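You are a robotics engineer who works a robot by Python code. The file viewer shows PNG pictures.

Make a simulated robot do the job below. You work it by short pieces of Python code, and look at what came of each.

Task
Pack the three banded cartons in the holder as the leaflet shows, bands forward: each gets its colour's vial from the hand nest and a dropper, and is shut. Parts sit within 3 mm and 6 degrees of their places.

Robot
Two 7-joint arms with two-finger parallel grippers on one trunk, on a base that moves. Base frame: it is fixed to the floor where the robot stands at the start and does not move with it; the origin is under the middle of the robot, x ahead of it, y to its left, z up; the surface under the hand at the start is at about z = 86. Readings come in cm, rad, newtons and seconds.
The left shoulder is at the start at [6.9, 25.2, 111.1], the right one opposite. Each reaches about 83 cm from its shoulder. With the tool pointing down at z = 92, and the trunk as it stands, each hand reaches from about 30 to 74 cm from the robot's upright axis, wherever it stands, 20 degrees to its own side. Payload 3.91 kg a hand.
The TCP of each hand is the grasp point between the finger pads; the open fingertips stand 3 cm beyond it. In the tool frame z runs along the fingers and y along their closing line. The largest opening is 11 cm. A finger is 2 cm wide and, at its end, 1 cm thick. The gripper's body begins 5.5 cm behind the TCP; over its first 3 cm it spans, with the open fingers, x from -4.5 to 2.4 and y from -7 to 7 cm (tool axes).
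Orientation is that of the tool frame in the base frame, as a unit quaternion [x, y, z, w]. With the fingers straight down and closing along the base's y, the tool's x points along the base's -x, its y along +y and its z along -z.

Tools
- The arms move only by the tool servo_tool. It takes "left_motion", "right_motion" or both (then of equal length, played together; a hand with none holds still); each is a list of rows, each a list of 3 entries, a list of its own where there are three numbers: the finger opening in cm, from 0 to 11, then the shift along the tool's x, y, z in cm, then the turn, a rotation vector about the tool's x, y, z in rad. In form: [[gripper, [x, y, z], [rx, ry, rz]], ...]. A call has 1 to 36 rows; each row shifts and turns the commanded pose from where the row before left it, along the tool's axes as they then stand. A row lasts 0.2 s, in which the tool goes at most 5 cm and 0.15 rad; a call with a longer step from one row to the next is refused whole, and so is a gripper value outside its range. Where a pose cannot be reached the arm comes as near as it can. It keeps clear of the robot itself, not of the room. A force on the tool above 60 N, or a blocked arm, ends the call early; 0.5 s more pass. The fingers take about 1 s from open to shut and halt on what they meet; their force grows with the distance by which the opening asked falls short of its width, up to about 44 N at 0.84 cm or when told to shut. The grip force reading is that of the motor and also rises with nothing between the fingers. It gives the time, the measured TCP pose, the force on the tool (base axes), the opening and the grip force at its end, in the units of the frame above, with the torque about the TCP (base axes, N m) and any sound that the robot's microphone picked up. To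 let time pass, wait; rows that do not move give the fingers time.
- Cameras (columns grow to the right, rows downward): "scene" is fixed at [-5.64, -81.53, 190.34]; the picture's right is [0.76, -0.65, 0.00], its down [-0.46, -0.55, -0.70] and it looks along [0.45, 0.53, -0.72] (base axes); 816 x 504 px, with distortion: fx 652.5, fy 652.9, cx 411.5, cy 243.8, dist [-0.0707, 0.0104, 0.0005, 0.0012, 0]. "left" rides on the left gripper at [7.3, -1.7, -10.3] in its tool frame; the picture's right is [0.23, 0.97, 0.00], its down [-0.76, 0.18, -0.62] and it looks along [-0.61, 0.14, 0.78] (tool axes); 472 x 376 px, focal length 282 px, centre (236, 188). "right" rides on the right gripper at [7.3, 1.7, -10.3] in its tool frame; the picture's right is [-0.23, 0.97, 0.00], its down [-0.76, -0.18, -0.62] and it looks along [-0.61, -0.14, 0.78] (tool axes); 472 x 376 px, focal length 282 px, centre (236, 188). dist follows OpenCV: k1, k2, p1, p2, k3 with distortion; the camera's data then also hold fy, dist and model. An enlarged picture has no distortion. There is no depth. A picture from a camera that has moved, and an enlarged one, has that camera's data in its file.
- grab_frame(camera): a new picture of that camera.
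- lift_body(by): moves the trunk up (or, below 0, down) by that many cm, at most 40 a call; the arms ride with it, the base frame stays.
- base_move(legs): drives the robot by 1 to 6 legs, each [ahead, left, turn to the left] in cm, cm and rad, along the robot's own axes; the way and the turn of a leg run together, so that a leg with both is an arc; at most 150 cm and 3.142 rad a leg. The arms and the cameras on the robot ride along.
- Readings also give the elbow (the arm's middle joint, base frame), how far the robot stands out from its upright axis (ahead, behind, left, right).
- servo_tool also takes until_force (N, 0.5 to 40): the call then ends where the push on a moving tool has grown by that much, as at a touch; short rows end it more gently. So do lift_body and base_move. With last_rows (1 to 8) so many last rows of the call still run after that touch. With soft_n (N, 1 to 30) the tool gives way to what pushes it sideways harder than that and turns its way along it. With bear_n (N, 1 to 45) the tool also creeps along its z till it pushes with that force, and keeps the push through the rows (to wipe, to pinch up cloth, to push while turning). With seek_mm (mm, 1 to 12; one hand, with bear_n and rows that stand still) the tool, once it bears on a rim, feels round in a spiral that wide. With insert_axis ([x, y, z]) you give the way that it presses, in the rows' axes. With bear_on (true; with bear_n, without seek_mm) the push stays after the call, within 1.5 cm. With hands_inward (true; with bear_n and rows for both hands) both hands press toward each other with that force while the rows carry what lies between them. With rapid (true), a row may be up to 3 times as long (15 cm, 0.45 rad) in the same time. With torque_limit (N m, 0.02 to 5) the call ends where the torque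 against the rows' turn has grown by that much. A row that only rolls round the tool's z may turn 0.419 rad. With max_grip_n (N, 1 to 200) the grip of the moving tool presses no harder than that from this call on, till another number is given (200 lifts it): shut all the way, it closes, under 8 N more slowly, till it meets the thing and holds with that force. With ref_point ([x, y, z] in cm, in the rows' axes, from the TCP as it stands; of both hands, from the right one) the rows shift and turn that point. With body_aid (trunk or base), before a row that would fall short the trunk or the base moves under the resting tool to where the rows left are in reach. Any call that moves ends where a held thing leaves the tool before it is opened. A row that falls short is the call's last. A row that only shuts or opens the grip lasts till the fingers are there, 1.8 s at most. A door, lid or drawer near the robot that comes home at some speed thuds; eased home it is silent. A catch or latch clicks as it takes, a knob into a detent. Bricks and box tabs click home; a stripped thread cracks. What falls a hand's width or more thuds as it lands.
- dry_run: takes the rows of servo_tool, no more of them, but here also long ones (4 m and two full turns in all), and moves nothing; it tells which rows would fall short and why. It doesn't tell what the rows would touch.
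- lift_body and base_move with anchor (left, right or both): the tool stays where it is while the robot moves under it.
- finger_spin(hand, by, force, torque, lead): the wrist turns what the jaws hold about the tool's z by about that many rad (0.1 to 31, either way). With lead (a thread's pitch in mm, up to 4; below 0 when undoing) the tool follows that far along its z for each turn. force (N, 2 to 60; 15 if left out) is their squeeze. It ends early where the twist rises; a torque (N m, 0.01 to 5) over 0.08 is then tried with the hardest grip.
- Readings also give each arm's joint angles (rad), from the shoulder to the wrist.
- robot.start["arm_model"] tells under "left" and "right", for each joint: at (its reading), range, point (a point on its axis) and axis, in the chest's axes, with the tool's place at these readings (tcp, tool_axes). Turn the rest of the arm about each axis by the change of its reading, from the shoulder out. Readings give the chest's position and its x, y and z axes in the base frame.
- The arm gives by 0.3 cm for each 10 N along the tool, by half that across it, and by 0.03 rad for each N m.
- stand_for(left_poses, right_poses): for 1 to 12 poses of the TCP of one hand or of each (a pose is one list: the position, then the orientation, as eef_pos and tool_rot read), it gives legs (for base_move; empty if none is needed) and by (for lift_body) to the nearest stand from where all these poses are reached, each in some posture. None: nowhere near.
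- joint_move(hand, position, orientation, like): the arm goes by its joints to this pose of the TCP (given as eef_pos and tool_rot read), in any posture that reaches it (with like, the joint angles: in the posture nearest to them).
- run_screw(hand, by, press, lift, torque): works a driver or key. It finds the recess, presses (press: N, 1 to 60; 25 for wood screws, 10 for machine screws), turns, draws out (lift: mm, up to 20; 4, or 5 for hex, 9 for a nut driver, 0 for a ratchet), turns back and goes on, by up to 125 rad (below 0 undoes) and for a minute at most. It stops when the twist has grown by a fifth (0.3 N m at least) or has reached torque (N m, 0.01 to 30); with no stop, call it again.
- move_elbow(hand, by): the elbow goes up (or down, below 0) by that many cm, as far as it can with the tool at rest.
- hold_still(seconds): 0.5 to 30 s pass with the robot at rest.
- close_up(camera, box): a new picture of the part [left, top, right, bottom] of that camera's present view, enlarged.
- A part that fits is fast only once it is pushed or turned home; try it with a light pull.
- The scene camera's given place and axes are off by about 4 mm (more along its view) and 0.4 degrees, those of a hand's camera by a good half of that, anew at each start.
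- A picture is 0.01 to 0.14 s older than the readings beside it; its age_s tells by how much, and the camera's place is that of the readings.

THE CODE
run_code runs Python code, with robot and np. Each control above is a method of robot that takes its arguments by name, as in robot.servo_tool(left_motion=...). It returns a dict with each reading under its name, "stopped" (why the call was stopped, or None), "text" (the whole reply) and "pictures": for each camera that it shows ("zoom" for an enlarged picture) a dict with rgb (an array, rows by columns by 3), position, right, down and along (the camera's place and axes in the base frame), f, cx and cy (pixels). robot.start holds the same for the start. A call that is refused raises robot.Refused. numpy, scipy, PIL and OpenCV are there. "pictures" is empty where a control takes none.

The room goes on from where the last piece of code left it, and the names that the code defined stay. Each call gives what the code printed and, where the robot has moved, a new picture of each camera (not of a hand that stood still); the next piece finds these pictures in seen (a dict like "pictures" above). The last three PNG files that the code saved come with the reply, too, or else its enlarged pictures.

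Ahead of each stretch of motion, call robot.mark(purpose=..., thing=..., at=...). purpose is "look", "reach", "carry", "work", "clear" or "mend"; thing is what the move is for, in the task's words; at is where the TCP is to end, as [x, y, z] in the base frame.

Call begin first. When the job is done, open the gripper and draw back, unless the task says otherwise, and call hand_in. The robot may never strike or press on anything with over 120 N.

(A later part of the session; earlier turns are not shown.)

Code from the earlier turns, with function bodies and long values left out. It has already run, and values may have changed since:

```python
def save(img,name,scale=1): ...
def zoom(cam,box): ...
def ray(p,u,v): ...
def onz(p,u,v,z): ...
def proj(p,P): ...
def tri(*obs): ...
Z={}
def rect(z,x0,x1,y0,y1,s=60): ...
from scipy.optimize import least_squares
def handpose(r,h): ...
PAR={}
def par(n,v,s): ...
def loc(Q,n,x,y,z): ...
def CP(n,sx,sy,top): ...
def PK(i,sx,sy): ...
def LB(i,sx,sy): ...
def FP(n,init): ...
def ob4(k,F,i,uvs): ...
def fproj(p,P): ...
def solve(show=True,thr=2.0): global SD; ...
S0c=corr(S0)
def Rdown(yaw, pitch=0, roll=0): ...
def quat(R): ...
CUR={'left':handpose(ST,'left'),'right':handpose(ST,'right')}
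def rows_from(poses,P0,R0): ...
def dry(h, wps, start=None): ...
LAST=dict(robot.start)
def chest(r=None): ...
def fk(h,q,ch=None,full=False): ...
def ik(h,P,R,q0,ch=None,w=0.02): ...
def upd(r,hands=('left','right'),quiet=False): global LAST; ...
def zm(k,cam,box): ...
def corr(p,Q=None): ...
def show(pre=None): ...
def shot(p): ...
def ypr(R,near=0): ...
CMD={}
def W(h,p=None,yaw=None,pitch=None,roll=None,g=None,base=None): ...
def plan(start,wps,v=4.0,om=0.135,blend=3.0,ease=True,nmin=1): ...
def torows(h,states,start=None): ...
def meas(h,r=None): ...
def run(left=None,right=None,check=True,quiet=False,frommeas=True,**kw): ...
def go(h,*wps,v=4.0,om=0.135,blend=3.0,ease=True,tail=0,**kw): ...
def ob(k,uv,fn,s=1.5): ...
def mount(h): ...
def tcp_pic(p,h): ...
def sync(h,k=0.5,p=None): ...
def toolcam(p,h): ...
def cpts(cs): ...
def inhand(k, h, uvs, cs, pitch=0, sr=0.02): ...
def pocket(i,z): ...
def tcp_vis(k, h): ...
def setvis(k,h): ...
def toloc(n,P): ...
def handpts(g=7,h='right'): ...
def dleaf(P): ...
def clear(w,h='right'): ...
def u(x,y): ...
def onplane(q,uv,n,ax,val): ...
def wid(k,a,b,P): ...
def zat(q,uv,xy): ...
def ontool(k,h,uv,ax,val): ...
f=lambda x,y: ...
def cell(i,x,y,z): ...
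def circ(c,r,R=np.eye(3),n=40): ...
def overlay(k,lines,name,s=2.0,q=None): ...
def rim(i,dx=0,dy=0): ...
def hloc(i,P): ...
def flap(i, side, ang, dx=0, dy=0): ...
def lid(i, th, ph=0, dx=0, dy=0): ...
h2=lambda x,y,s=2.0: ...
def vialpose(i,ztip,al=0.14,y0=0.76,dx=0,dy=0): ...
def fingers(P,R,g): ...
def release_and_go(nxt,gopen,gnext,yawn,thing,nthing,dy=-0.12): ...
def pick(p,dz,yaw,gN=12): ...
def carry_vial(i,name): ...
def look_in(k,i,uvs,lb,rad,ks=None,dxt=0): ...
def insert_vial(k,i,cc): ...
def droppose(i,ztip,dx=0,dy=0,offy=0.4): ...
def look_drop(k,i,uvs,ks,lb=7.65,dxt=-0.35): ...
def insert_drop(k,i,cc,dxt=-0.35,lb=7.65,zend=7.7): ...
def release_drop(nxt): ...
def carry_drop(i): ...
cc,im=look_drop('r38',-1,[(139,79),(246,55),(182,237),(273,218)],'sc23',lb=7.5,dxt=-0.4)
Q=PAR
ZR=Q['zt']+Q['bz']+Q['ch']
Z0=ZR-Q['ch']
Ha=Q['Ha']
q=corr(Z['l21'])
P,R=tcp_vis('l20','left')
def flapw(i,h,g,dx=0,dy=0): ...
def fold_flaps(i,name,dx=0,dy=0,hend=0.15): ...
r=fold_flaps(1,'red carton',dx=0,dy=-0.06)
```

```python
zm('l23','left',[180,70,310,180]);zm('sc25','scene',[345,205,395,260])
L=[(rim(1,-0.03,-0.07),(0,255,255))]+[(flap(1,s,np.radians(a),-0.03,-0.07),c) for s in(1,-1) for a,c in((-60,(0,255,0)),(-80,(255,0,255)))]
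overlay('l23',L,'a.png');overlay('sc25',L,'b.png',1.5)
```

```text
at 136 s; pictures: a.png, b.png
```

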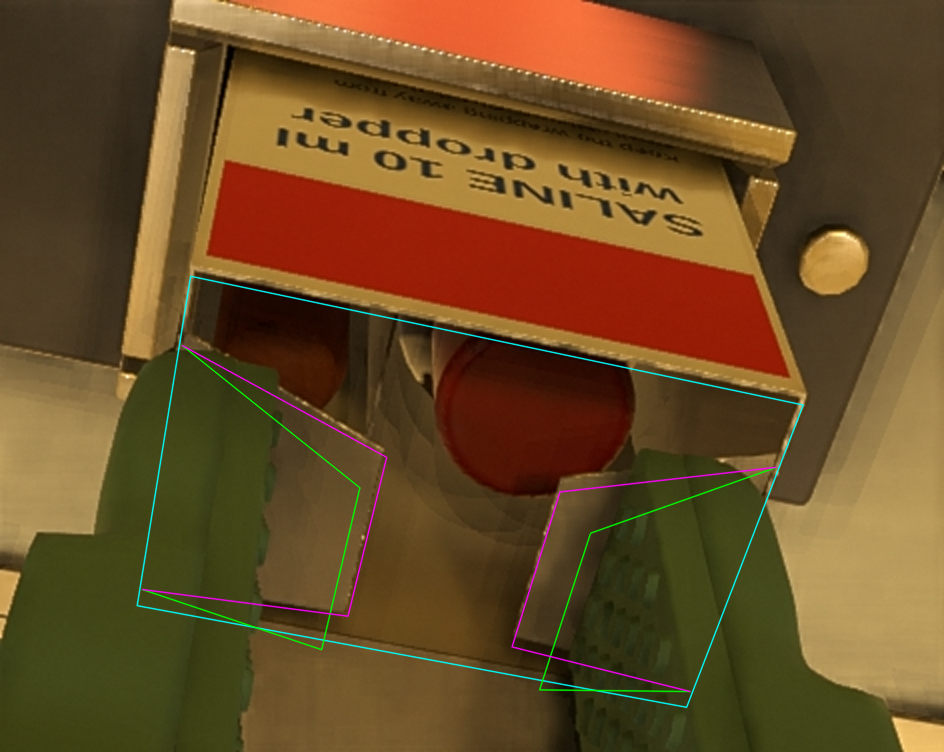

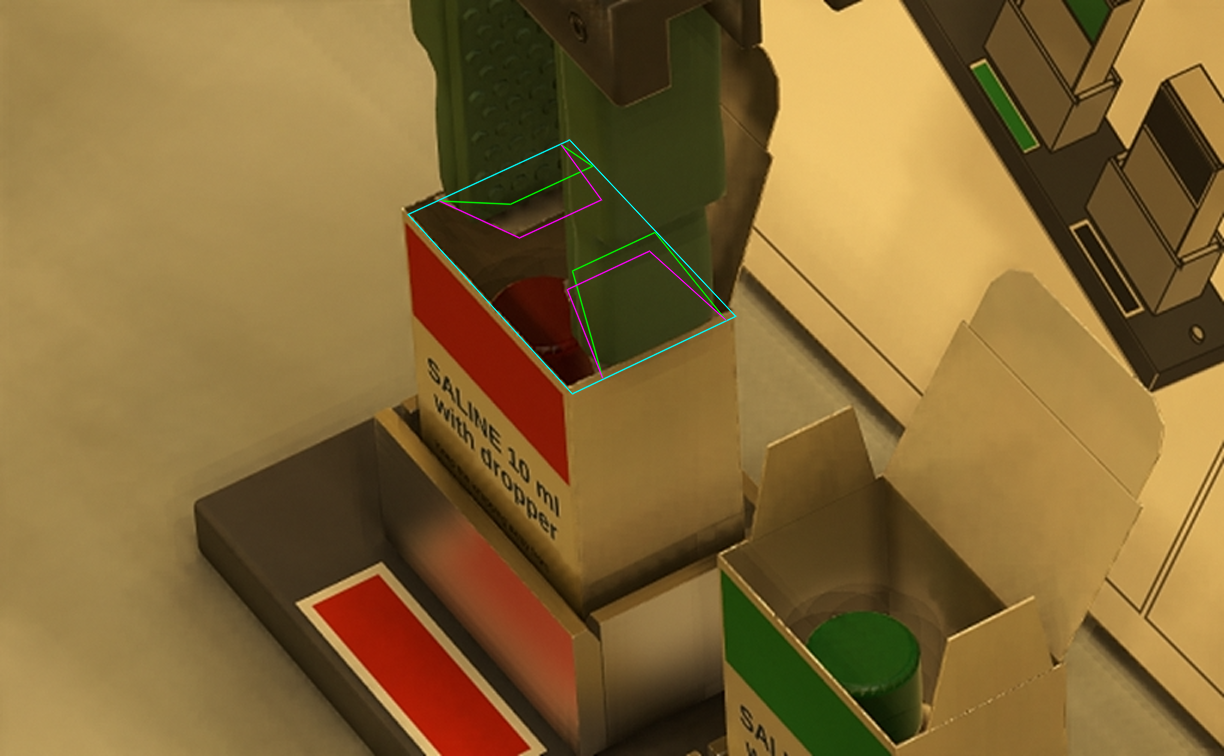

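```python
sync('left',0.6)
def to_flaps(i,name):
    robot.mark(purpose='reach',thing='side flaps of the '+name,at=list(flapw(i,1.0,0)[:3]))
    c=CMD['left'].copy()
    st=plan(c,[W('left',c[:3]+[0,-0.2,3.2],g=3.0),W('left',flapw(i,3.4,6.4)[:3]+[0,0.5,0],yaw=Ha,pitch=0,roll=0,g=6.4),flapw(i,2.4,6.4)],blend=1.2,v=3)
    return run(left=st,frommeas=False,max_grip_n=200)
r=to_flaps(0,'green carton')
zm('l24','left',[160,10,440,170]);zm('sc26','scene',[345,205,395,260]);sync('left',0)
L=[(rim(1,-0.03,-0.07),(0,255,255))]+[(flap(1,s,np.radians(a),-0.03,-0.07),c) for s in(1,-1) for a,c in((-60,(0,255,0)),(-80,(255,0,255)))]
overlay('l24',L,'a.png');overlay('sc26',L,'b.png',1.5)
zm('l25','left',[10,10,180,160]);save(Z['l25']['rgb'],'c.png',1.5)
```

```text
left pic-cmd [0.002, -0.199, -0.065, -0.006, -0.004, 0.005] read-cmd [0.088, -0.231, 0.039, -0.009, -0.004, 0.006]
stopped: None t 137.5
left [ 49.96  -8.24 100.07] yaw/pitch/roll [-0.092, -0.0, 0.0] F [1.0, -0.5, -1.0] M [0.03, -0.03, -0.01] g 6.37 0.1 q [2.286, 0.204, -1.595, 1.686, -1.358, 1.566, -1.756]
  | left joints allow a turn about the tool's z of: [1.222, -5.236]
  err left [0.094, 0.088, 0.049, -0.001, -0.0, 0.0] rows 6
left pic-cmd [0.088, 0.052, 0.037, 0.0, 0.003, -0.001] read-cmd [0.094, 0.088, 0.049, -0.001, -0.0, 0.0]
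at 137 s; pictures: scene, left, a.png, b.png, c.png
```

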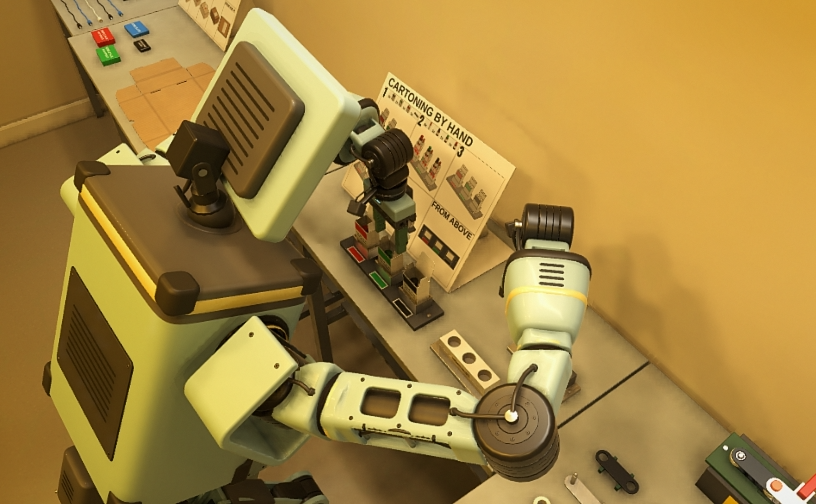

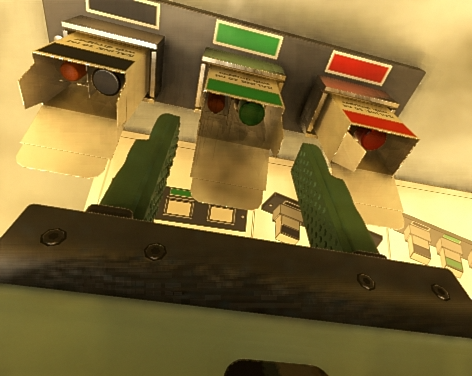

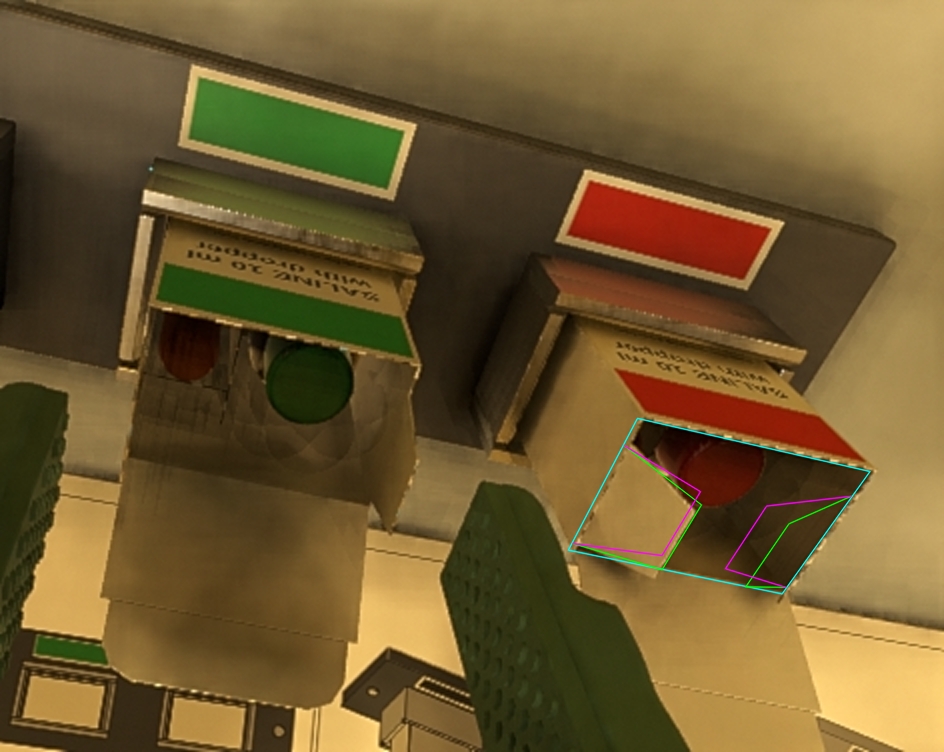

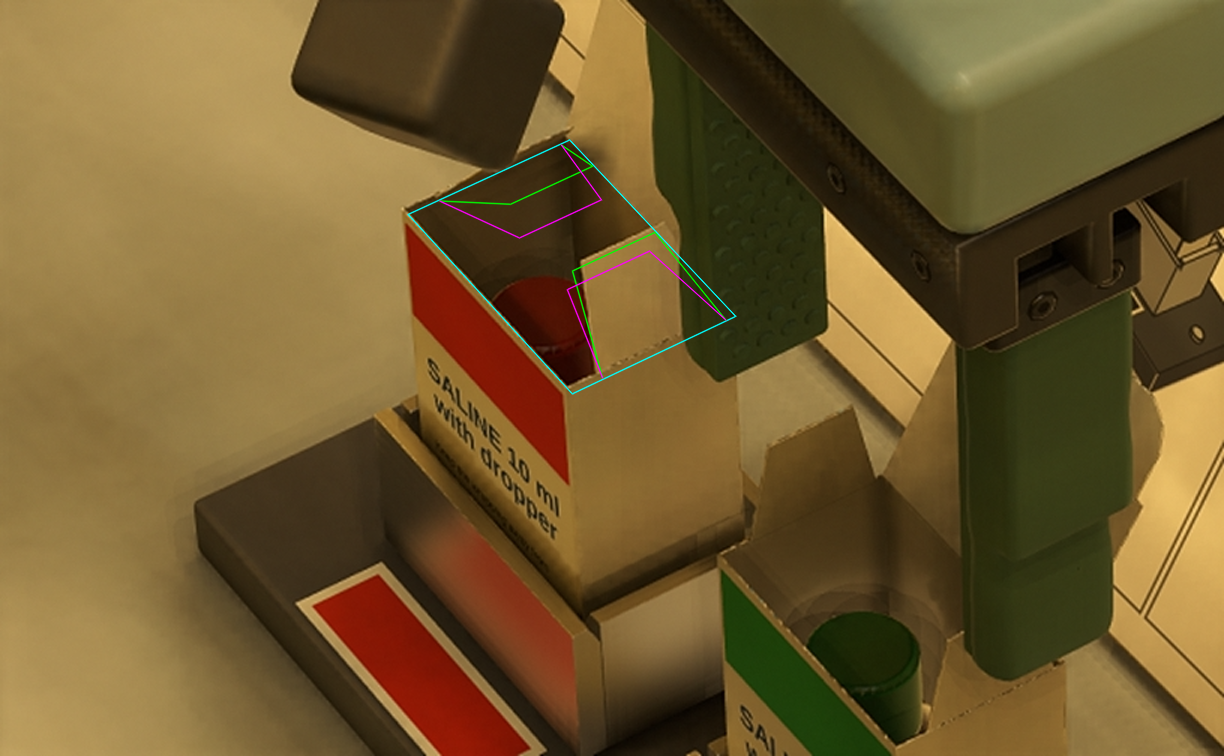

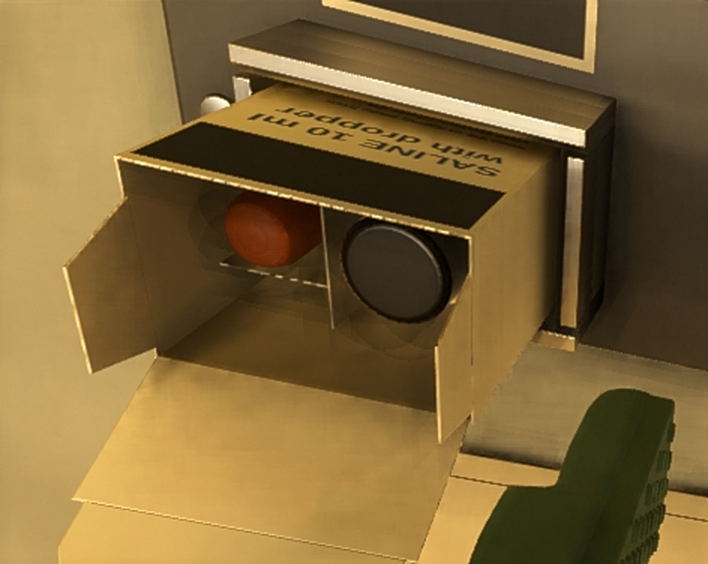

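```python
ob4('l24',LB,0,[h2(192,64),h2(417,125),h2(394,200),h2(178,144)]);ob4('l24',LB,1,[h2(584,169),h2(785,221),h2(748,291),h2(555,241)])
solve(False,thr=3)
Q=PAR;ZR=Q['zt']+Q['bz']+Q['ch'];Z0=ZR-Q['ch'];Ha=Q['Ha']
q=corr(Z['l25']);print('black rim',[hloc(-1,onz(q,*h2(*uv,1.5),ZR)) for uv in[(114,156),(473,232)]],'dropper',hloc(-1,onz(q,*h2(256,231,1.5),Z0+5.3)),'vial',hloc(-1,onz(q,*h2(395,272,1.5),Z0+5.5)))
P,R=setvis('l24','left');print(hloc(0,P))
def fold_flaps(i,name,dx=0,dy=0,depth=0.95,g=1.0):
    robot.mark(purpose='work',thing='side flaps of the '+name,at=list(flapw(i,-depth,0)[:3]))
    st=[flapw(i,1.6,6.2,dx,dy),flapw(i,1.0,5.2,dx,dy),flapw(i,0.8,3.6,dx,dy),flapw(i,0.7,2.2,dx,dy),flapw(i,0.6,g,dx,dy),flapw(i,0.45,g,dx,dy),flapw(i,0.3,g,dx,dy)]
    st+=[flapw(i,h,g,dx,dy) for h in np.linspace(0.3,-depth,6)[1:]]
    return run(left=st,frommeas=False,until_force=4)
r=fold_flaps(0,'green carton',dx=0,dy=0.05)
print(hloc(0,meas('left')[:3])-[0,0,ZR+3])
zm('l26','left',[180,70,310,190]);zm('sc27','scene',[365,225,415,280]);sync('left',0)
```

```text
rms 0.4912728496903483
black rim [array([-1.48, -2.45, 94.62]), array([-1.57,  2.38, 94.62])] dropper [-0.02 -1.68 92.57] vial [ 0.06  0.57 92.77]
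[  0.11   0.08 100.06]
stopped: stopped in row 11 (left hand): the force on the tool changed by as much as was asked; the commanded pose now lies on the row's line, as far along as the tool got t 140.3
left [49.77 -8.32 97.71] yaw/pitch/roll [-0.09, -0.004, -0.006] F [0.2, -0.8, 1.2] M [0.03, 0.0, -0.01] g 0.99 0.0 q [2.244, 0.209, -1.62, 1.707, -1.398, 1.531, -1.744]
  | left joints allow a turn about the tool's z of: [1.222, -5.236]
  | heard: thud, thud
  | stopped in row 11 (left hand): the force on the tool changed by as much as was asked; the commanded pose now lies on the row's line, as far along as the tool got
  err left [-0.099, -0.041, 1.04, 0.001, -0.004, -0.006] rows 12
[-0.09 -0.    0.09]
left pic-cmd [0.101, 0.02, -0.072, -0.001, 0.001, 0.001] read-cmd [0.0, 0.0, 0.0, 0.0, 0.0, 0.0]
at 140 s; pictures: scene, left, 326_zoom.png, 327_zoom.png
```

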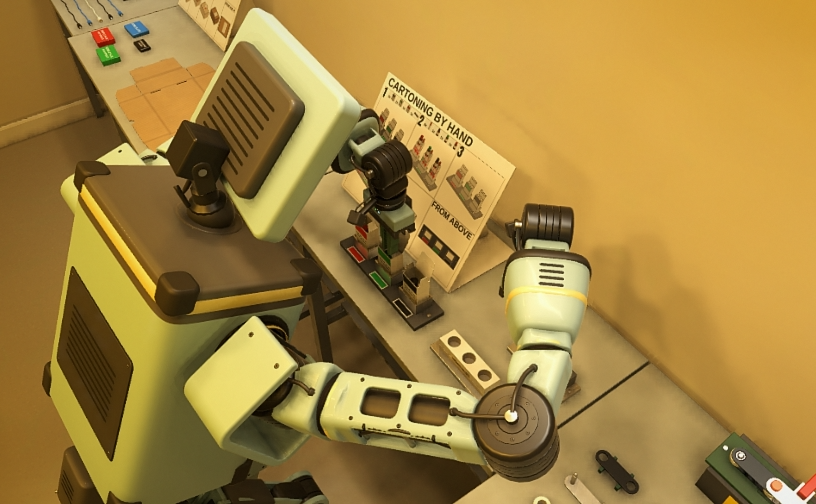

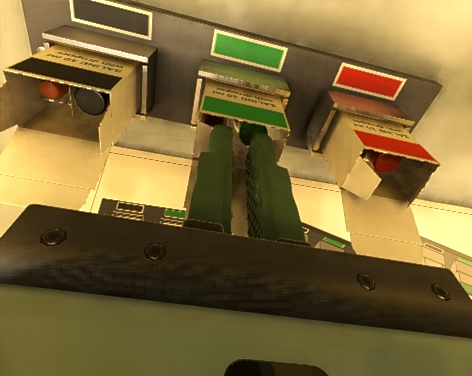

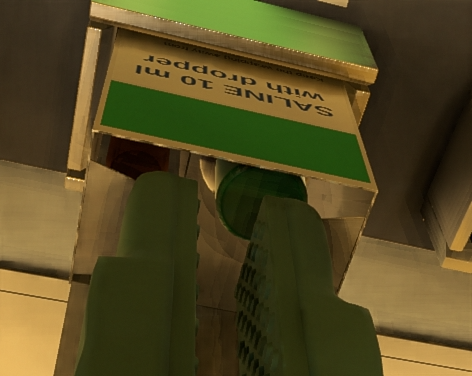

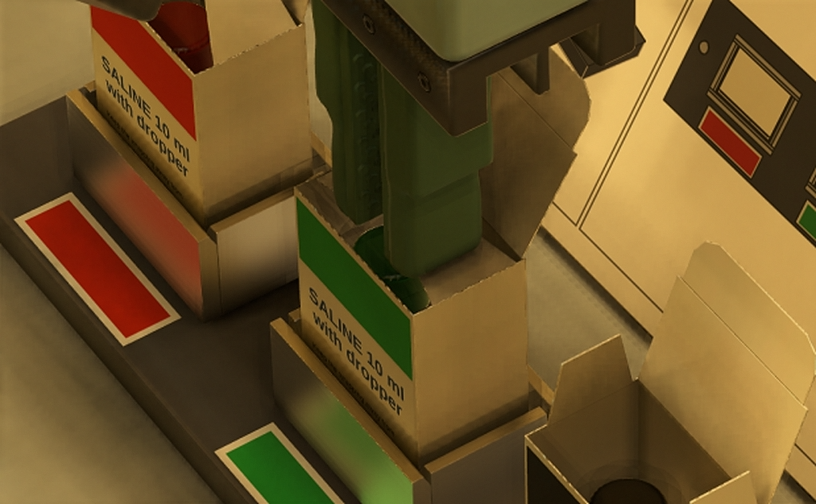

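```python
sync('left',0.6)
r=to_flaps(-1,'black carton')
zm('l27','left',[160,10,440,190]);zm('sc28','scene',[345,205,415,285]);sync('left',0)
L=[(rim(0,-0.05,0.05),(0,255,255))]+[(flap(0,s,np.radians(a),-0.05,0.05),c) for s in(1,-1) for a,c in((-45,(0,255,0)),(-75,(255,0,255)))]
overlay('l27',L,'a.png');overlay('sc28',L,'b.png',1.5)
```

```text
left pic-cmd [0.101, 0.02, -0.072, -0.001, 0.001, 0.001] read-cmd [0.0, 0.0, 0.0, 0.0, 0.0, 0.0]
stopped: None t 142.0
left [ 49.02 -17.38  99.81] yaw/pitch/roll [-0.092, -0.0, 0.004] F [-0.1, 0.7, 0.7] M [-0.01, 0.01, 0.01] g 6.38 0.1 q [2.272, -0.065, -1.58, 1.443, -1.367, 1.578, -1.726]
  | left joints allow a turn about the tool's z of: [1.222, -4.887]
  err left [-0.023, -0.083, -0.21, -0.001, -0.0, 0.004] rows 6
left pic-cmd [-0.014, 0.06, -0.146, 0.001, -0.0, 0.003] read-cmd [-0.023, -0.083, -0.21, -0.001, -0.0, 0.004]
at 142 s; pictures: scene, left, a.png, b.png
```

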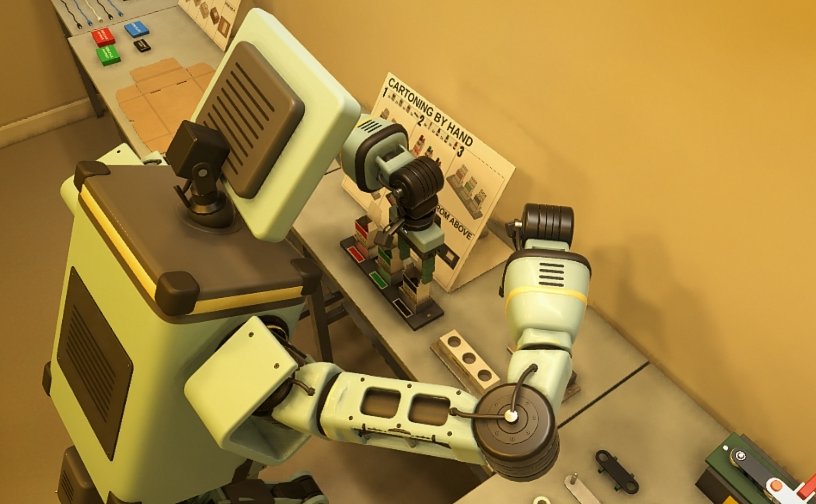

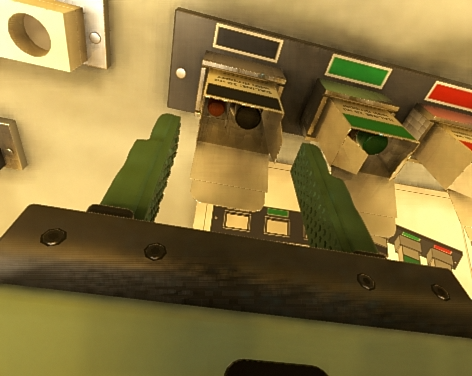

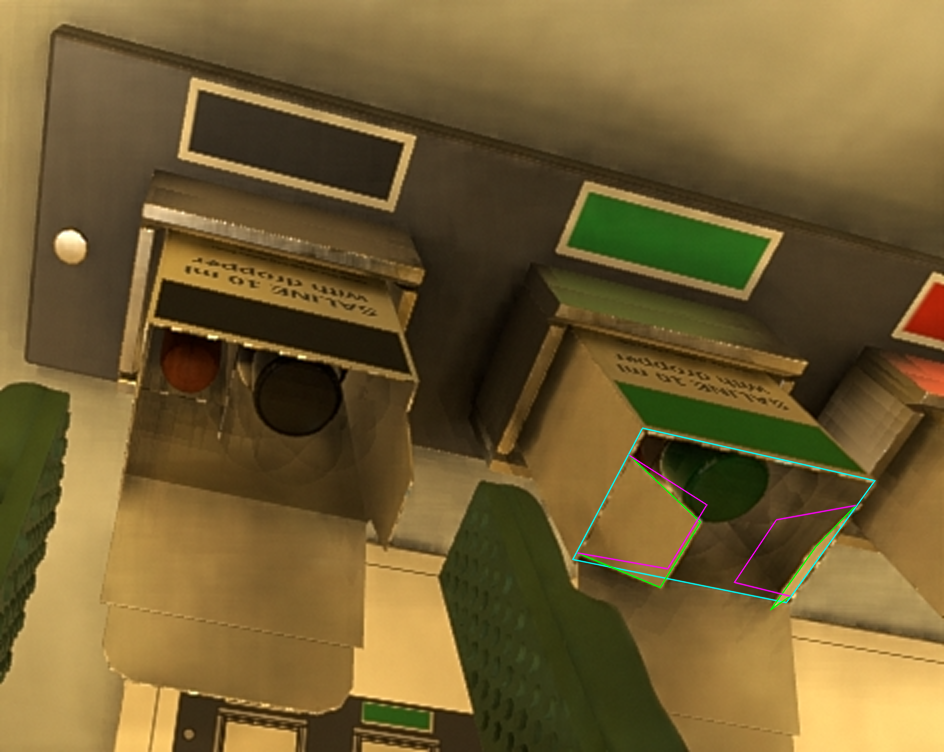

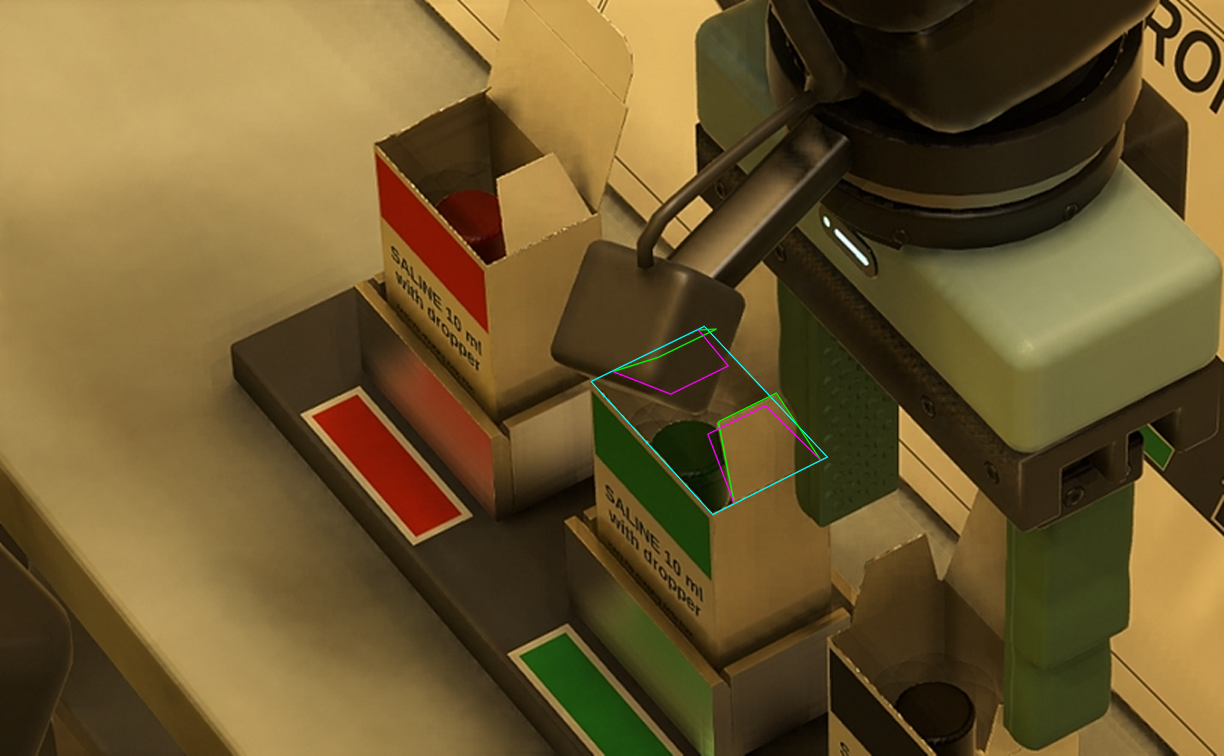

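```python
ob4('l27',LB,-1,[h2(191,77),h2(417,136),h2(393,211),h2(177,156)]);ob4('l27',LB,0,[h2(584,180),h2(783,232),h2(746,301),h2(555,252)])
solve(False,thr=3)
Q=PAR;ZR=Q['zt']+Q['bz']+Q['ch'];Z0=ZR-Q['ch'];Ha=Q['Ha']
P,R=setvis('l27','left');print(hloc(-1,P))
i=-1;dx,dy=0,-0.03
robot.mark(purpose='work',thing='side flaps of the black carton',at=list(flapw(i,0.1,0)[:3]))
st=[flapw(i,1.5,6.2,dx,dy),flapw(i,1.0,5.2,dx,dy),flapw(i,0.8,3.6,dx,dy),flapw(i,0.7,2.2,dx,dy),flapw(i,0.55,1.25,dx,dy),flapw(i,0.4,1.25,dx,dy),flapw(i,0.25,1.25,dx,dy),flapw(i,0.15,1.25,dx,dy),flapw(i,0.08,1.25,dx,dy)]
r=run(left=st,frommeas=False,until_force=4)
print(hloc(-1,meas('left')[:3])-[0,0,ZR+3]);sync('left',0.6)
UH=PAR['cd']/2-0.02
def edgepose(h,i,u,w,beta,g,dx=0,dy=0):
    # front finger's inner tip edge at (u,w) from the lid hinge; wrist leans beta toward the robot
    uc=u-g/2*np.cos(beta)+3*np.sin(beta);wc=w+g/2*np.sin(beta)+3*np.cos(beta)
    s=1 if h=='left' else -1
    return np.r_[cell(i,UH+dx-uc,dy,ZR+wc),Ha+s*np.pi/2,0,-s*beta,g]
for h in('left','right'):
    CUR[h]=handpose(LAST,h)
    for i in(-1,0,1):
        ws=[edgepose(h,i,-3,7,0,1.25),edgepose(h,i,-2.5,3,0,1.25),edgepose(h,i,3.7,0,0,1.25),edgepose(h,i,3.4,-0.7,0.87,1.25),edgepose(h,i,2.6,0.6,0.7,1.25)]
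        pre=[(CMD[h][:3]+[0,0,7],CMD[h][3])]
        if h=='right' and i==-1: pass
        print(h,i,dry(h,pre+[(w[:3],*w[3:6]) for w in ws]))
```

```text
rms 0.4862919876684675
[-0.04  0.03 99.87]
stopped: None t 144.7
left [ 49.02 -17.2   97.58] yaw/pitch/roll [-0.092, -0.0, 0.004] F [-0.2, 0.2, 0.0] M [-0.03, 0.01, 0.02] g 1.28 0.0 q [2.239, -0.063, -1.606, 1.456, -1.398, 1.548, -1.719]
  | left joints allow a turn about the tool's z of: [1.222, -4.887]
  err left [-0.021, 0.126, -0.121, -0.001, -0.0, 0.004] rows 9
[-0.03  0.09 -0.04]
left pic-cmd [0.035, 0.075, -0.122, 0.0, 0.0, 0.004] read-cmd [-0.021, 0.126, -0.121, -0.001, -0.0, 0.004]
left -1 every row is in reach
left 0 every row is in reach
left 1 every row is in reach
right -1 right hand would fall short: row 2, 3, 4, 5, 6 (row 2: the arm would meet the other arm; short by 6.9 cm and 0.0 rad; the last pose is in reach with the trunk moved by 10.0 cm; with body_aid the robot looks for a place from which the rows are in reach)
right 0 right hand would fall short: row 2, 3, 4, 5, 6 (row 2: the arm would meet the other arm; short by 16.0 cm and 0.0 rad; another posture of the arm reaches the last pose; with body_aid the robot looks for a place from which the rows are in reach)
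right 1 right hand would fall short: row 2, 3, 4, 5, 6 (row 2: the arm would meet the other arm; short by 24.9 cm and 0.0 rad; the last pose is in reach with the trunk moved by 10.0 cm; with body_aid the robot looks for a place from which the rows are in reach)
at 145 s; pictures: scene, left
```

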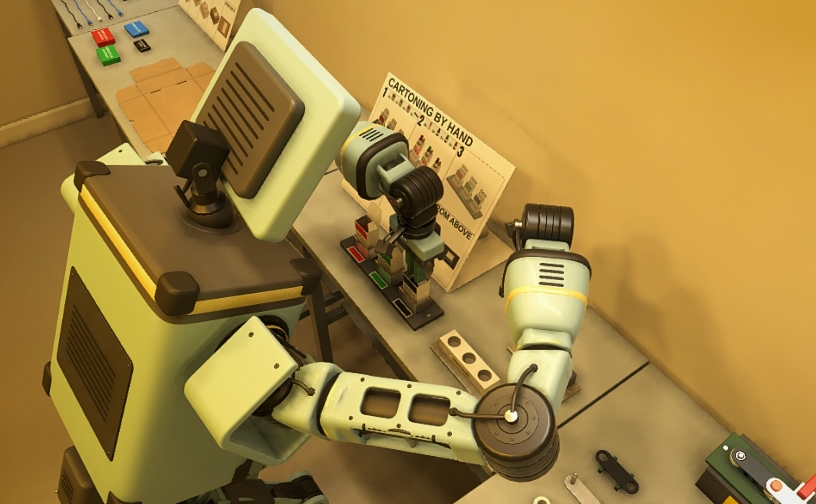

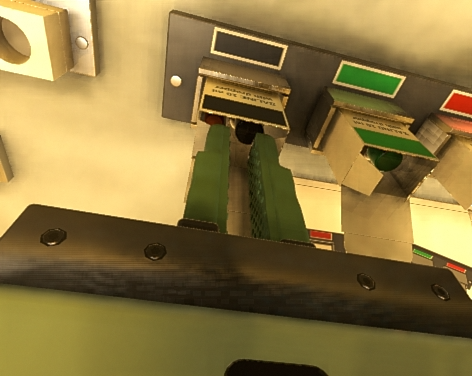

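```python
def lid_angle(k,i,uv,y,dx=0):
    q=corr(Z[k]);o,d=ray(q,*uv);a=hloc(i,o);b=hloc(i,o+d)-a;p=a+b*(y-a[1])/b[1]
    u=UH+dx-p[0];w=p[2]-ZR;return np.round([u,w,np.hypot(u,w),np.degrees(np.arctan2(w,u))],2)
print(lid_angle('l25',-1,h2(72,499,1.5),-2.38))
i=-1
def E(u,w,b=0,g=1.0,dx=0,dy=0): return edgepose('left',i,u,w,np.radians(b),g,dx,dy)
robot.mark(purpose='reach',thing='lid of the black carton',at=list(E(-3.4,3.6)[:3]))
c=CMD['left'].copy()
a=W('left',c[:3]+[-0.3,0,5.2],yaw=Ha+0.15,g=1.0);b=E(-3.2,5.6);b[3]-=0.1
st=plan(c,[a,b,E(-3.4,3.6)],blend=1.0,v=3)
print(np.array([clear(w,'left') for w in st]).min(0),len(st))
r=run(left=st,frommeas=False)
zm('l30','left',[110,10,330,190]);zm('sc30','scene',[385,245,455,325]);sync('left',0)
```

```text
[ -1.01   2.7    2.88 110.58]
[16.32  5.83] 14
stopped: None t 148.0
left [ 54.48 -17.9  101.17] yaw/pitch/roll [1.48, -0.003, 0.003] F [0.2, -1.6, -0.1] M [-0.01, 0.02, 0.0] g 1.09 0.0 q [2.372, -0.134, -1.703, 1.176, -1.227, 1.531, -0.379]
  | left joints allow a turn about the tool's z of: [2.618, -2.094]
  err left [0.113, -0.117, -0.051, 0.001, -0.003, 0.003] rows 14
left pic-cmd [0.169, -0.062, -0.02, -0.002, -0.001, 0.005] read-cmd [0.113, -0.117, -0.051, 0.001, -0.003, 0.003]
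at 148 s; pictures: scene, left, 349_zoom.png, 350_zoom.png
```

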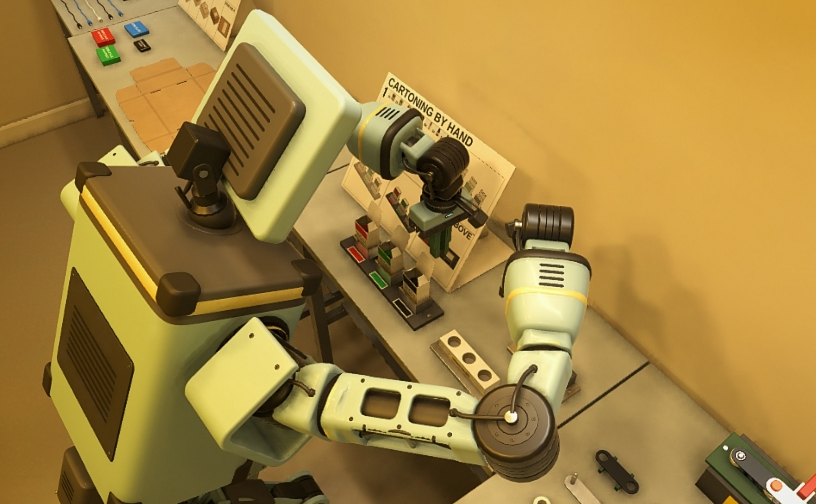

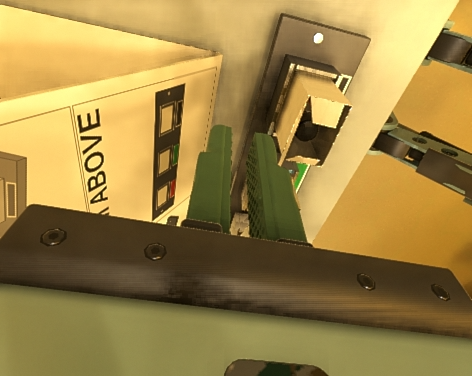

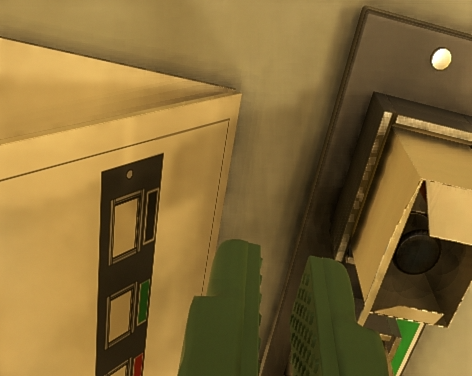

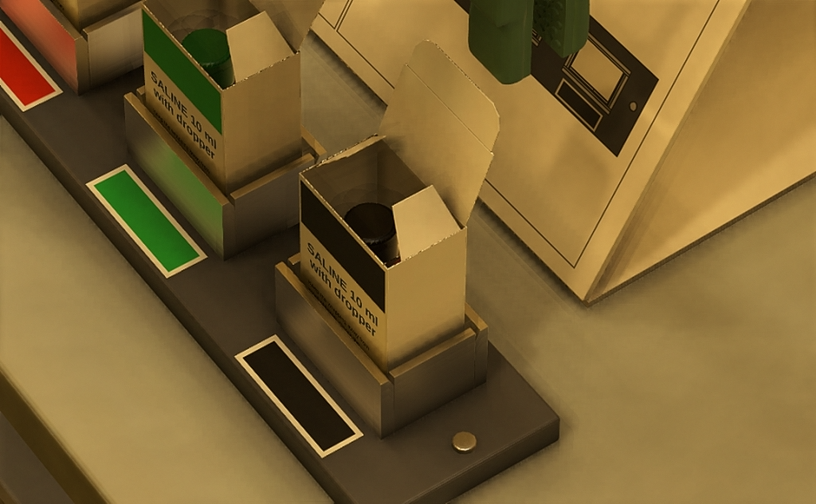

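```python
sync('left',0.8)
robot.mark(purpose='work',thing='tuck of the black carton',at=list(E(1.6,3.6)[:3]))
st=[E(u,3.6) for u in(-2.6,-1.8,-1.0,-0.3,0.3,0.8,1.2,1.5,1.65)]
r=run(left=st,frommeas=False,until_force=3)
def look(n,i):
    zm('l%d'%n,'left',[170,70,330,200])
    c=proj(S0c,[cell(i,0,0,ZR+1)])[0];zm('sc%d'%n,'scene',[c[0]-30,c[1]-30,c[0]+30,c[1]+30])
    w=sync('left',0.0);P=w[:3];R=Rdown(*w[3:6]);g=LAST['left_gripper_width']
    for nm,y in(('O',g/2+1),('F',g/2),('B',-g/2)):
        p=hloc(i,P+R@[0,y,3]);print(nm,np.round([UH-p[0],p[2]-ZR,p[1]],2),end=' ')
    print()
look(31,-1)
save(Z['l31']['rgb'],'a.png',2);save(Z['sc31']['rgb'],'b.png',1.5)
```

```text
left pic-cmd [0.169, -0.062, -0.02, -0.002, -0.001, 0.005] read-cmd [0.113, -0.117, -0.051, 0.001, -0.003, 0.003]
stopped: None t 150.7
left [ 49.17 -17.37 101.25] yaw/pitch/roll [1.479, 0.002, -0.004] F [0.5, 0.3, 0.2] M [-0.01, 0.02, 0.0] g 1.09 0.0 q [2.407, -0.073, -1.682, 1.424, -1.223, 1.491, -0.199]
  | left joints allow a turn about the tool's z of: [2.793, -3.316]
  err left [-0.168, -0.047, 0.029, -0.001, 0.002, -0.004] rows 9
left pic-cmd [-0.093, 0.043, 0.144, -0.002, 0.004, -0.003] read-cmd [-0.168, -0.047, 0.029, -0.001, 0.002, -0.004]
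O [2.78 3.74 0.05] F [1.78 3.74 0.05] B [0.69 3.75 0.04]
at 151 s; pictures: scene, left, a.png, b.png
```

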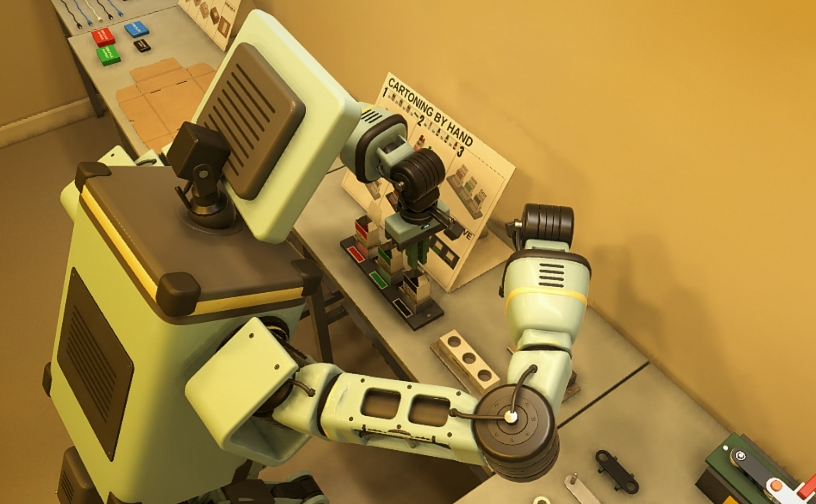

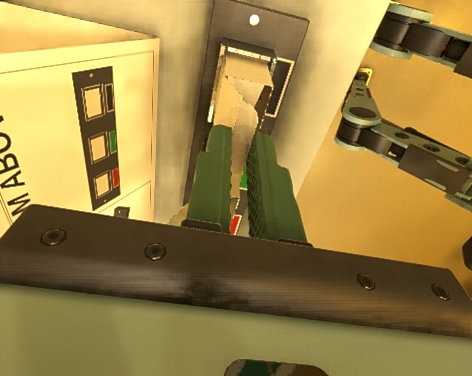

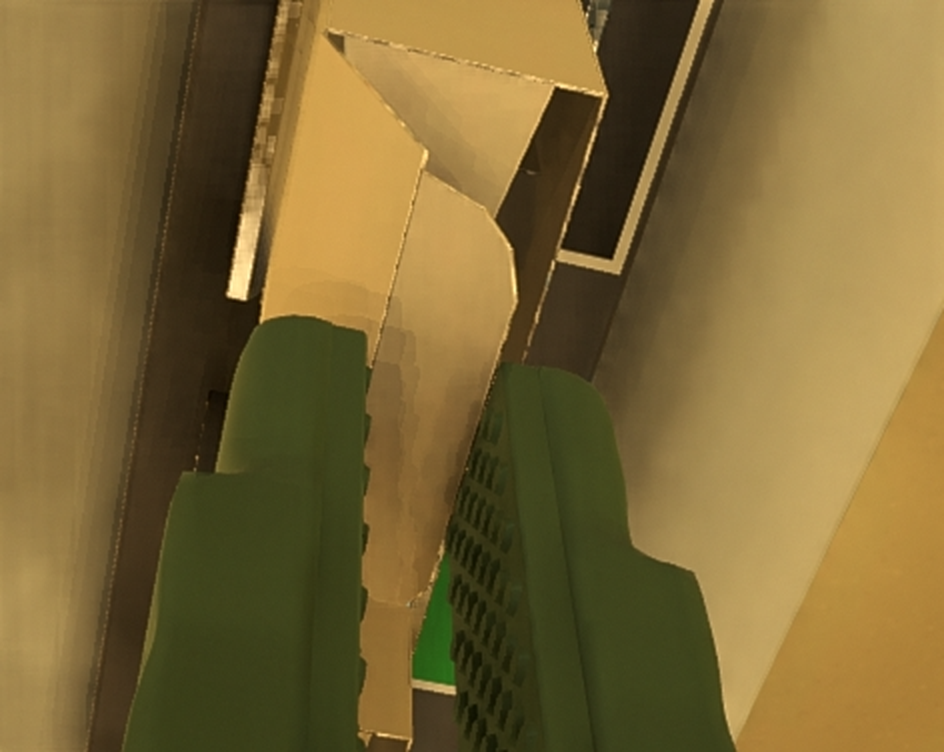

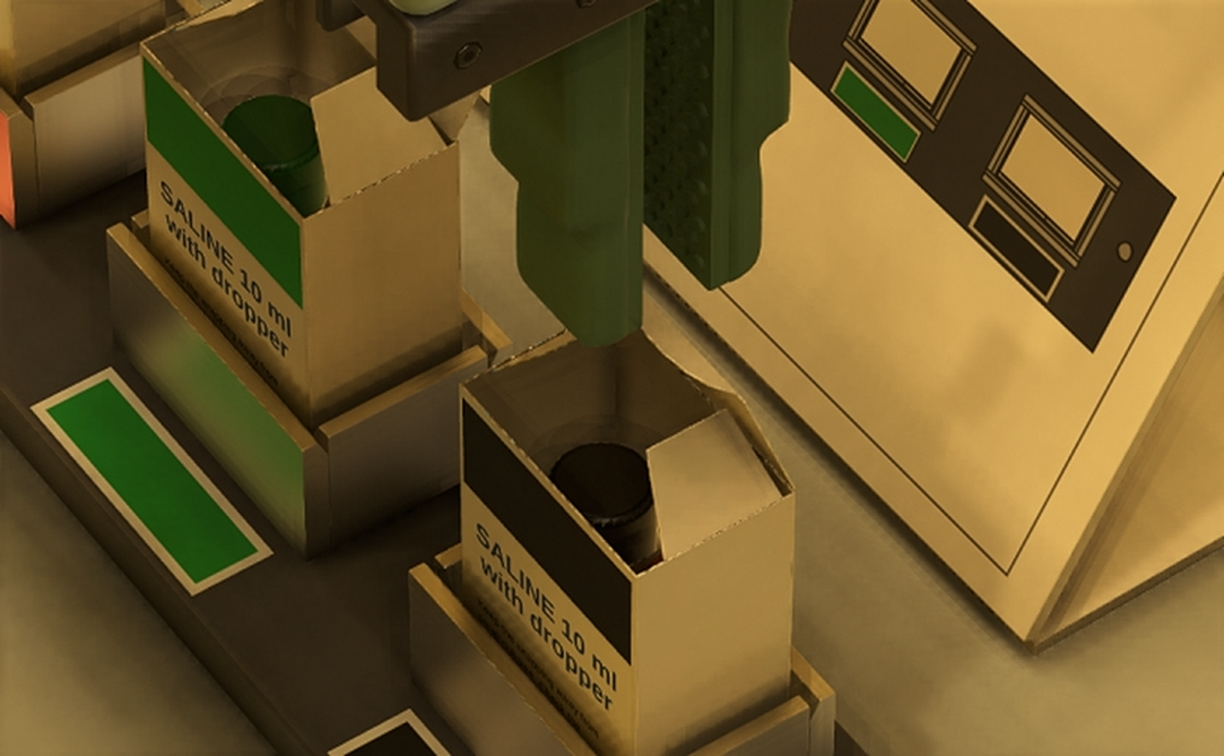

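```python
Ll,TT=2.87,1.4
def mpt(name,th,ph):
    d=PAR['cd']/2;w=PAR['cw']/2
    def pt(s,t,y): return np.array([UH-s*np.cos(th)-t*np.cos(th-ph),y,s*np.sin(th)+t*np.sin(th-ph)])
    return {'hn':np.array([d,-w,0]),'fn':np.array([-d,-w,0]),'ff':np.array([-d,w,0]),'hf':np.array([d,w,0]),'cn':pt(Ll,0,-2.36),'cf':pt(Ll,0,2.36),'t0':pt(Ll,0,-2.2),'t1':pt(Ll,.8,-2.2),'t2':pt(Ll,1.22,-2.02),'t3':pt(Ll,TT,-1.6),
            'u0':pt(Ll,0,2.2),'u1':pt(Ll,.8,2.2),'u2':pt(Ll,1.22,2.02),'u3':pt(Ll,TT,1.6)}[name]
def fitstate(n,i,hp,sp,x0=(60,40),draw=True,s1=2.0,s2=1.5):
    kl,ks='l%d'%n,'sc%d'%n;ql=corr(Z[kl]);qs=corr(Z[ks])
    def world(x,nm):
        p=mpt(nm,x[0],x[1]);return cell(i,p[0]+x[2],p[1]+x[3],ZR+p[2]+x[4])
    def f(x):
        q=dict(ql);q['position']=ql['position']+x[5:8]
        r=[(fproj(q,world(x,k))-h2(*uv,s1))/(1.0 if k[0]!='t' else 2.0) for k,uv in hp.items()]+[(fproj(qs,world(x,k))-h2(*uv,s2))/1.5 for k,uv in sp.items()]
        return np.r_[np.concatenate(r),x[2]/.2,x[3]/.15,x[4]/.04,x[5:8]/.07]
    s=least_squares(f,np.r_[np.radians(x0),np.zeros(6)]);x=s.x
    print('theta %.1f phi %.1f psi %.1f'%(*np.degrees(x[:2]),np.degrees(x[0]-x[1])),'carton',x[2:5],'cam',x[5:8],'res',np.abs(s.fun).max().round(1))
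    P,R=tcp_vis(kl,'left');P=P+x[5:8];g=LAST['left_gripper_width']
    out={}
    for nm,y in(('O',g/2+1),('F',g/2),('B',-g/2)):
        p=hloc(i,P+R@[0,y,3]);out[nm]=np.array([UH+x[2]-p[0],p[2]-ZR-x[4]]);print(nm,out[nm],end=' ')
    for nm in('cn','t3'):
        p=mpt(nm,x[0],x[1]);print(nm,np.array([UH-p[0],p[2]]),end=' ')
    print()
    if draw:
        q=dict(ql);q['position']=ql['position']+x[5:8]
        L=[(rim(i,x[2],x[3])+[0,0,x[4]],(0,255,255)),(lid(i,x[0],x[1],x[2],x[3])+[0,0,x[4]],(0,255,0))]+[(ff,(255,0,255)) for ff in fingers(P,R,g)]
        overlay(kl,L,'a.png',2.0,q);overlay(ks,L,'b.png',1.5)
    return x,P,R
x,P,R=fitstate(31,-1,{'hn':(327,32),'fn':(606,94),'cn':(427,151),'t0':(424,171),'t1':(487,209),'t2':(511,247),'t3':(517,301)},{'fn':(635,574),'hn':(794,491),'ff':(461,385),'cn':(742,394)})
```

```text
theta 70.5 phi 25.6 psi 45.0 carton [ 0.08  0.05 -0.01] cam [-0.06 -0.07 -0.04] res 2.2
O [2.92 3.7 ] F [1.92 3.71] B [0.83 3.71] cn [0.96 2.71] t3 [1.95 3.7 ]
at 151 s; pictures: a.png, b.png
```

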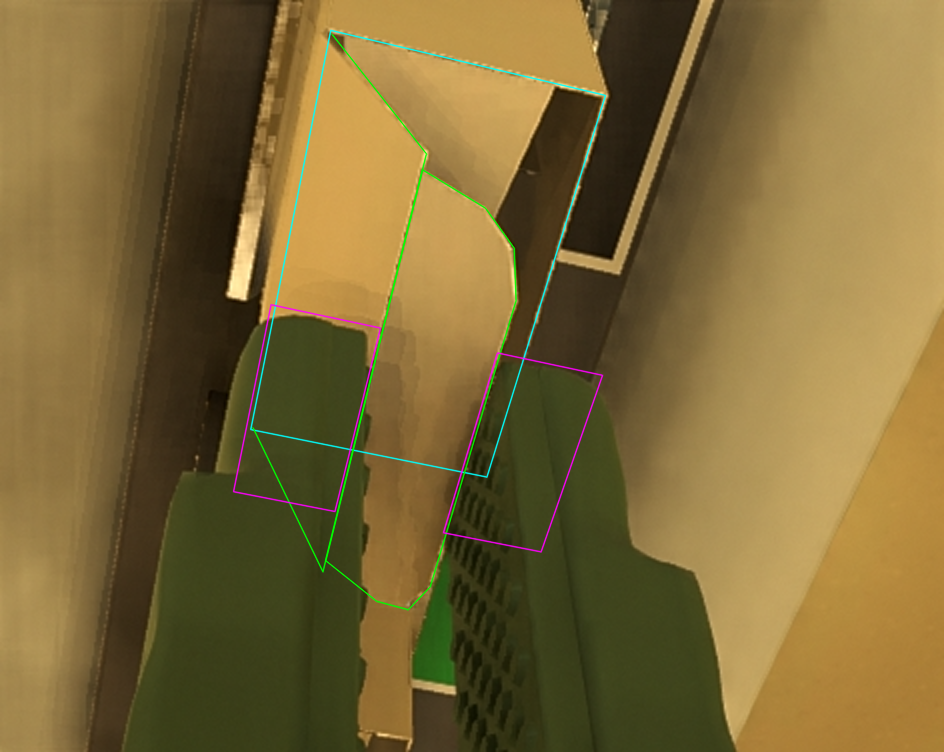

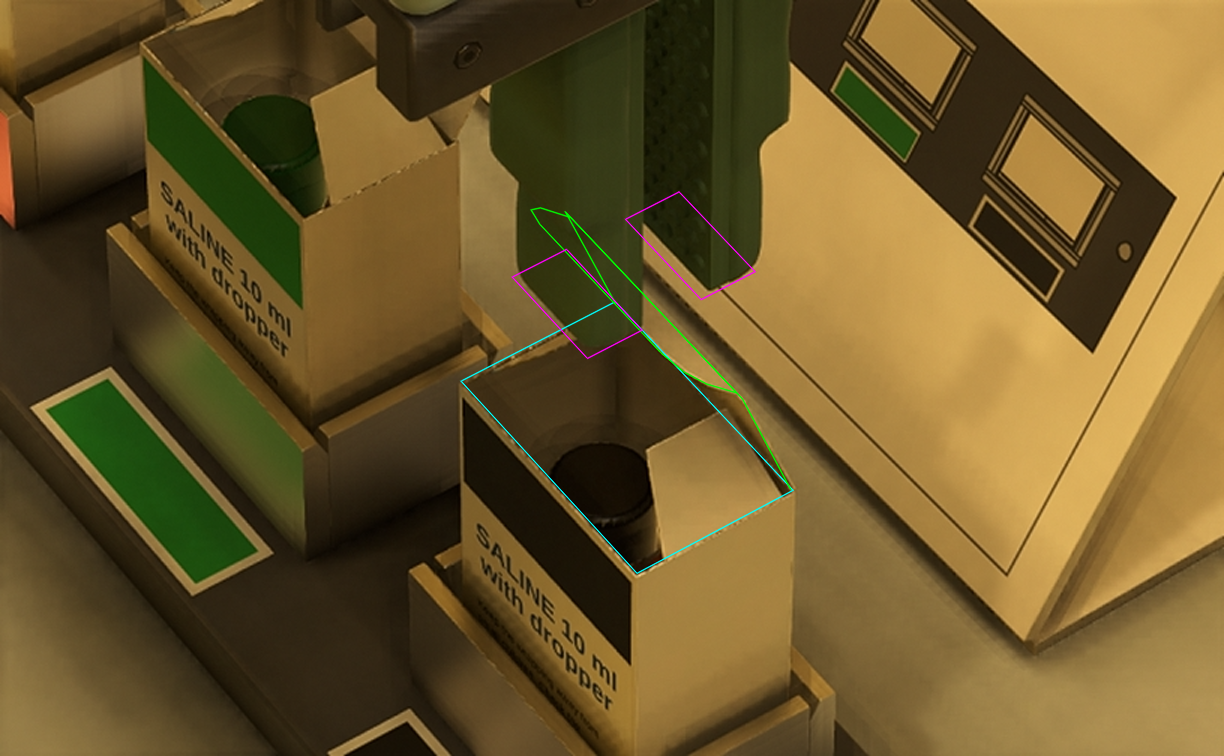

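```python
def setstate(x,P,R):
    CMD['left']=np.r_[P,ypr(R,CMD['left'][3]),CMD['left'][6]]
setstate(x,P,R);DX=x[2];DY=x[3]
def Fpt(th,ph,s=0.8):
    th,ph=np.radians([th,ph]);c=Ll*np.array([np.cos(th),np.sin(th)]);ps=th-ph
    if ps>0: return c+TT*np.array([np.cos(ps),np.sin(ps)])-[TT-s,0]
    return c+s*np.array([np.cos(ps),np.sin(ps)])
pts=[(1.6,3.85),(1.33,3.8)]+[Fpt(70.5,ph) for ph in(30,40,50,60,70,80,90,100,107)]
print(np.array(pts).T)
robot.mark(purpose='work',thing='tuck of the black carton',at=list(E(*pts[-1],dx=DX)[:3]))
r=run(left=[E(u,w,dx=DX) for u,w in pts],frommeas=False,until_force=3)
look(32,-1)
save(Z['l32']['rgb'],'a.png',2);save(Z['sc32']['rgb'],'b.png',1.5)
```

```text
[[1.6  1.33 1.42 1.56 1.67 1.73 1.76 1.75 1.71 1.65 1.6 ]
 [3.85 3.8  3.61 3.42 3.2  2.96 2.72 2.57 2.44 2.31 2.23]]
stopped: None t 153.2
left [ 49.57 -17.46  99.88] yaw/pitch/roll [1.479, 0.002, -0.004] F [0.7, 0.3, -0.9] M [0.0, -0.01, -0.03] g 1.09 0.1 q [2.381, -0.073, -1.7, 1.426, -1.244, 1.471, -0.199]
  | left joints allow a turn about the tool's z of: [2.793, -3.316]
  err left [0.106, -0.126, 0.029, -0.001, 0.002, -0.004] rows 11
left pic-cmd [0.039, 0.037, -0.004, 0.0, 0.002, -0.0] read-cmd [0.106, -0.126, 0.029, -0.001, 0.002, -0.004]
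O [2.53 2.22 0.05] F [1.53 2.23 0.05] B [0.44 2.23 0.05]
at 153 s; pictures: scene, left, a.png, b.png
```

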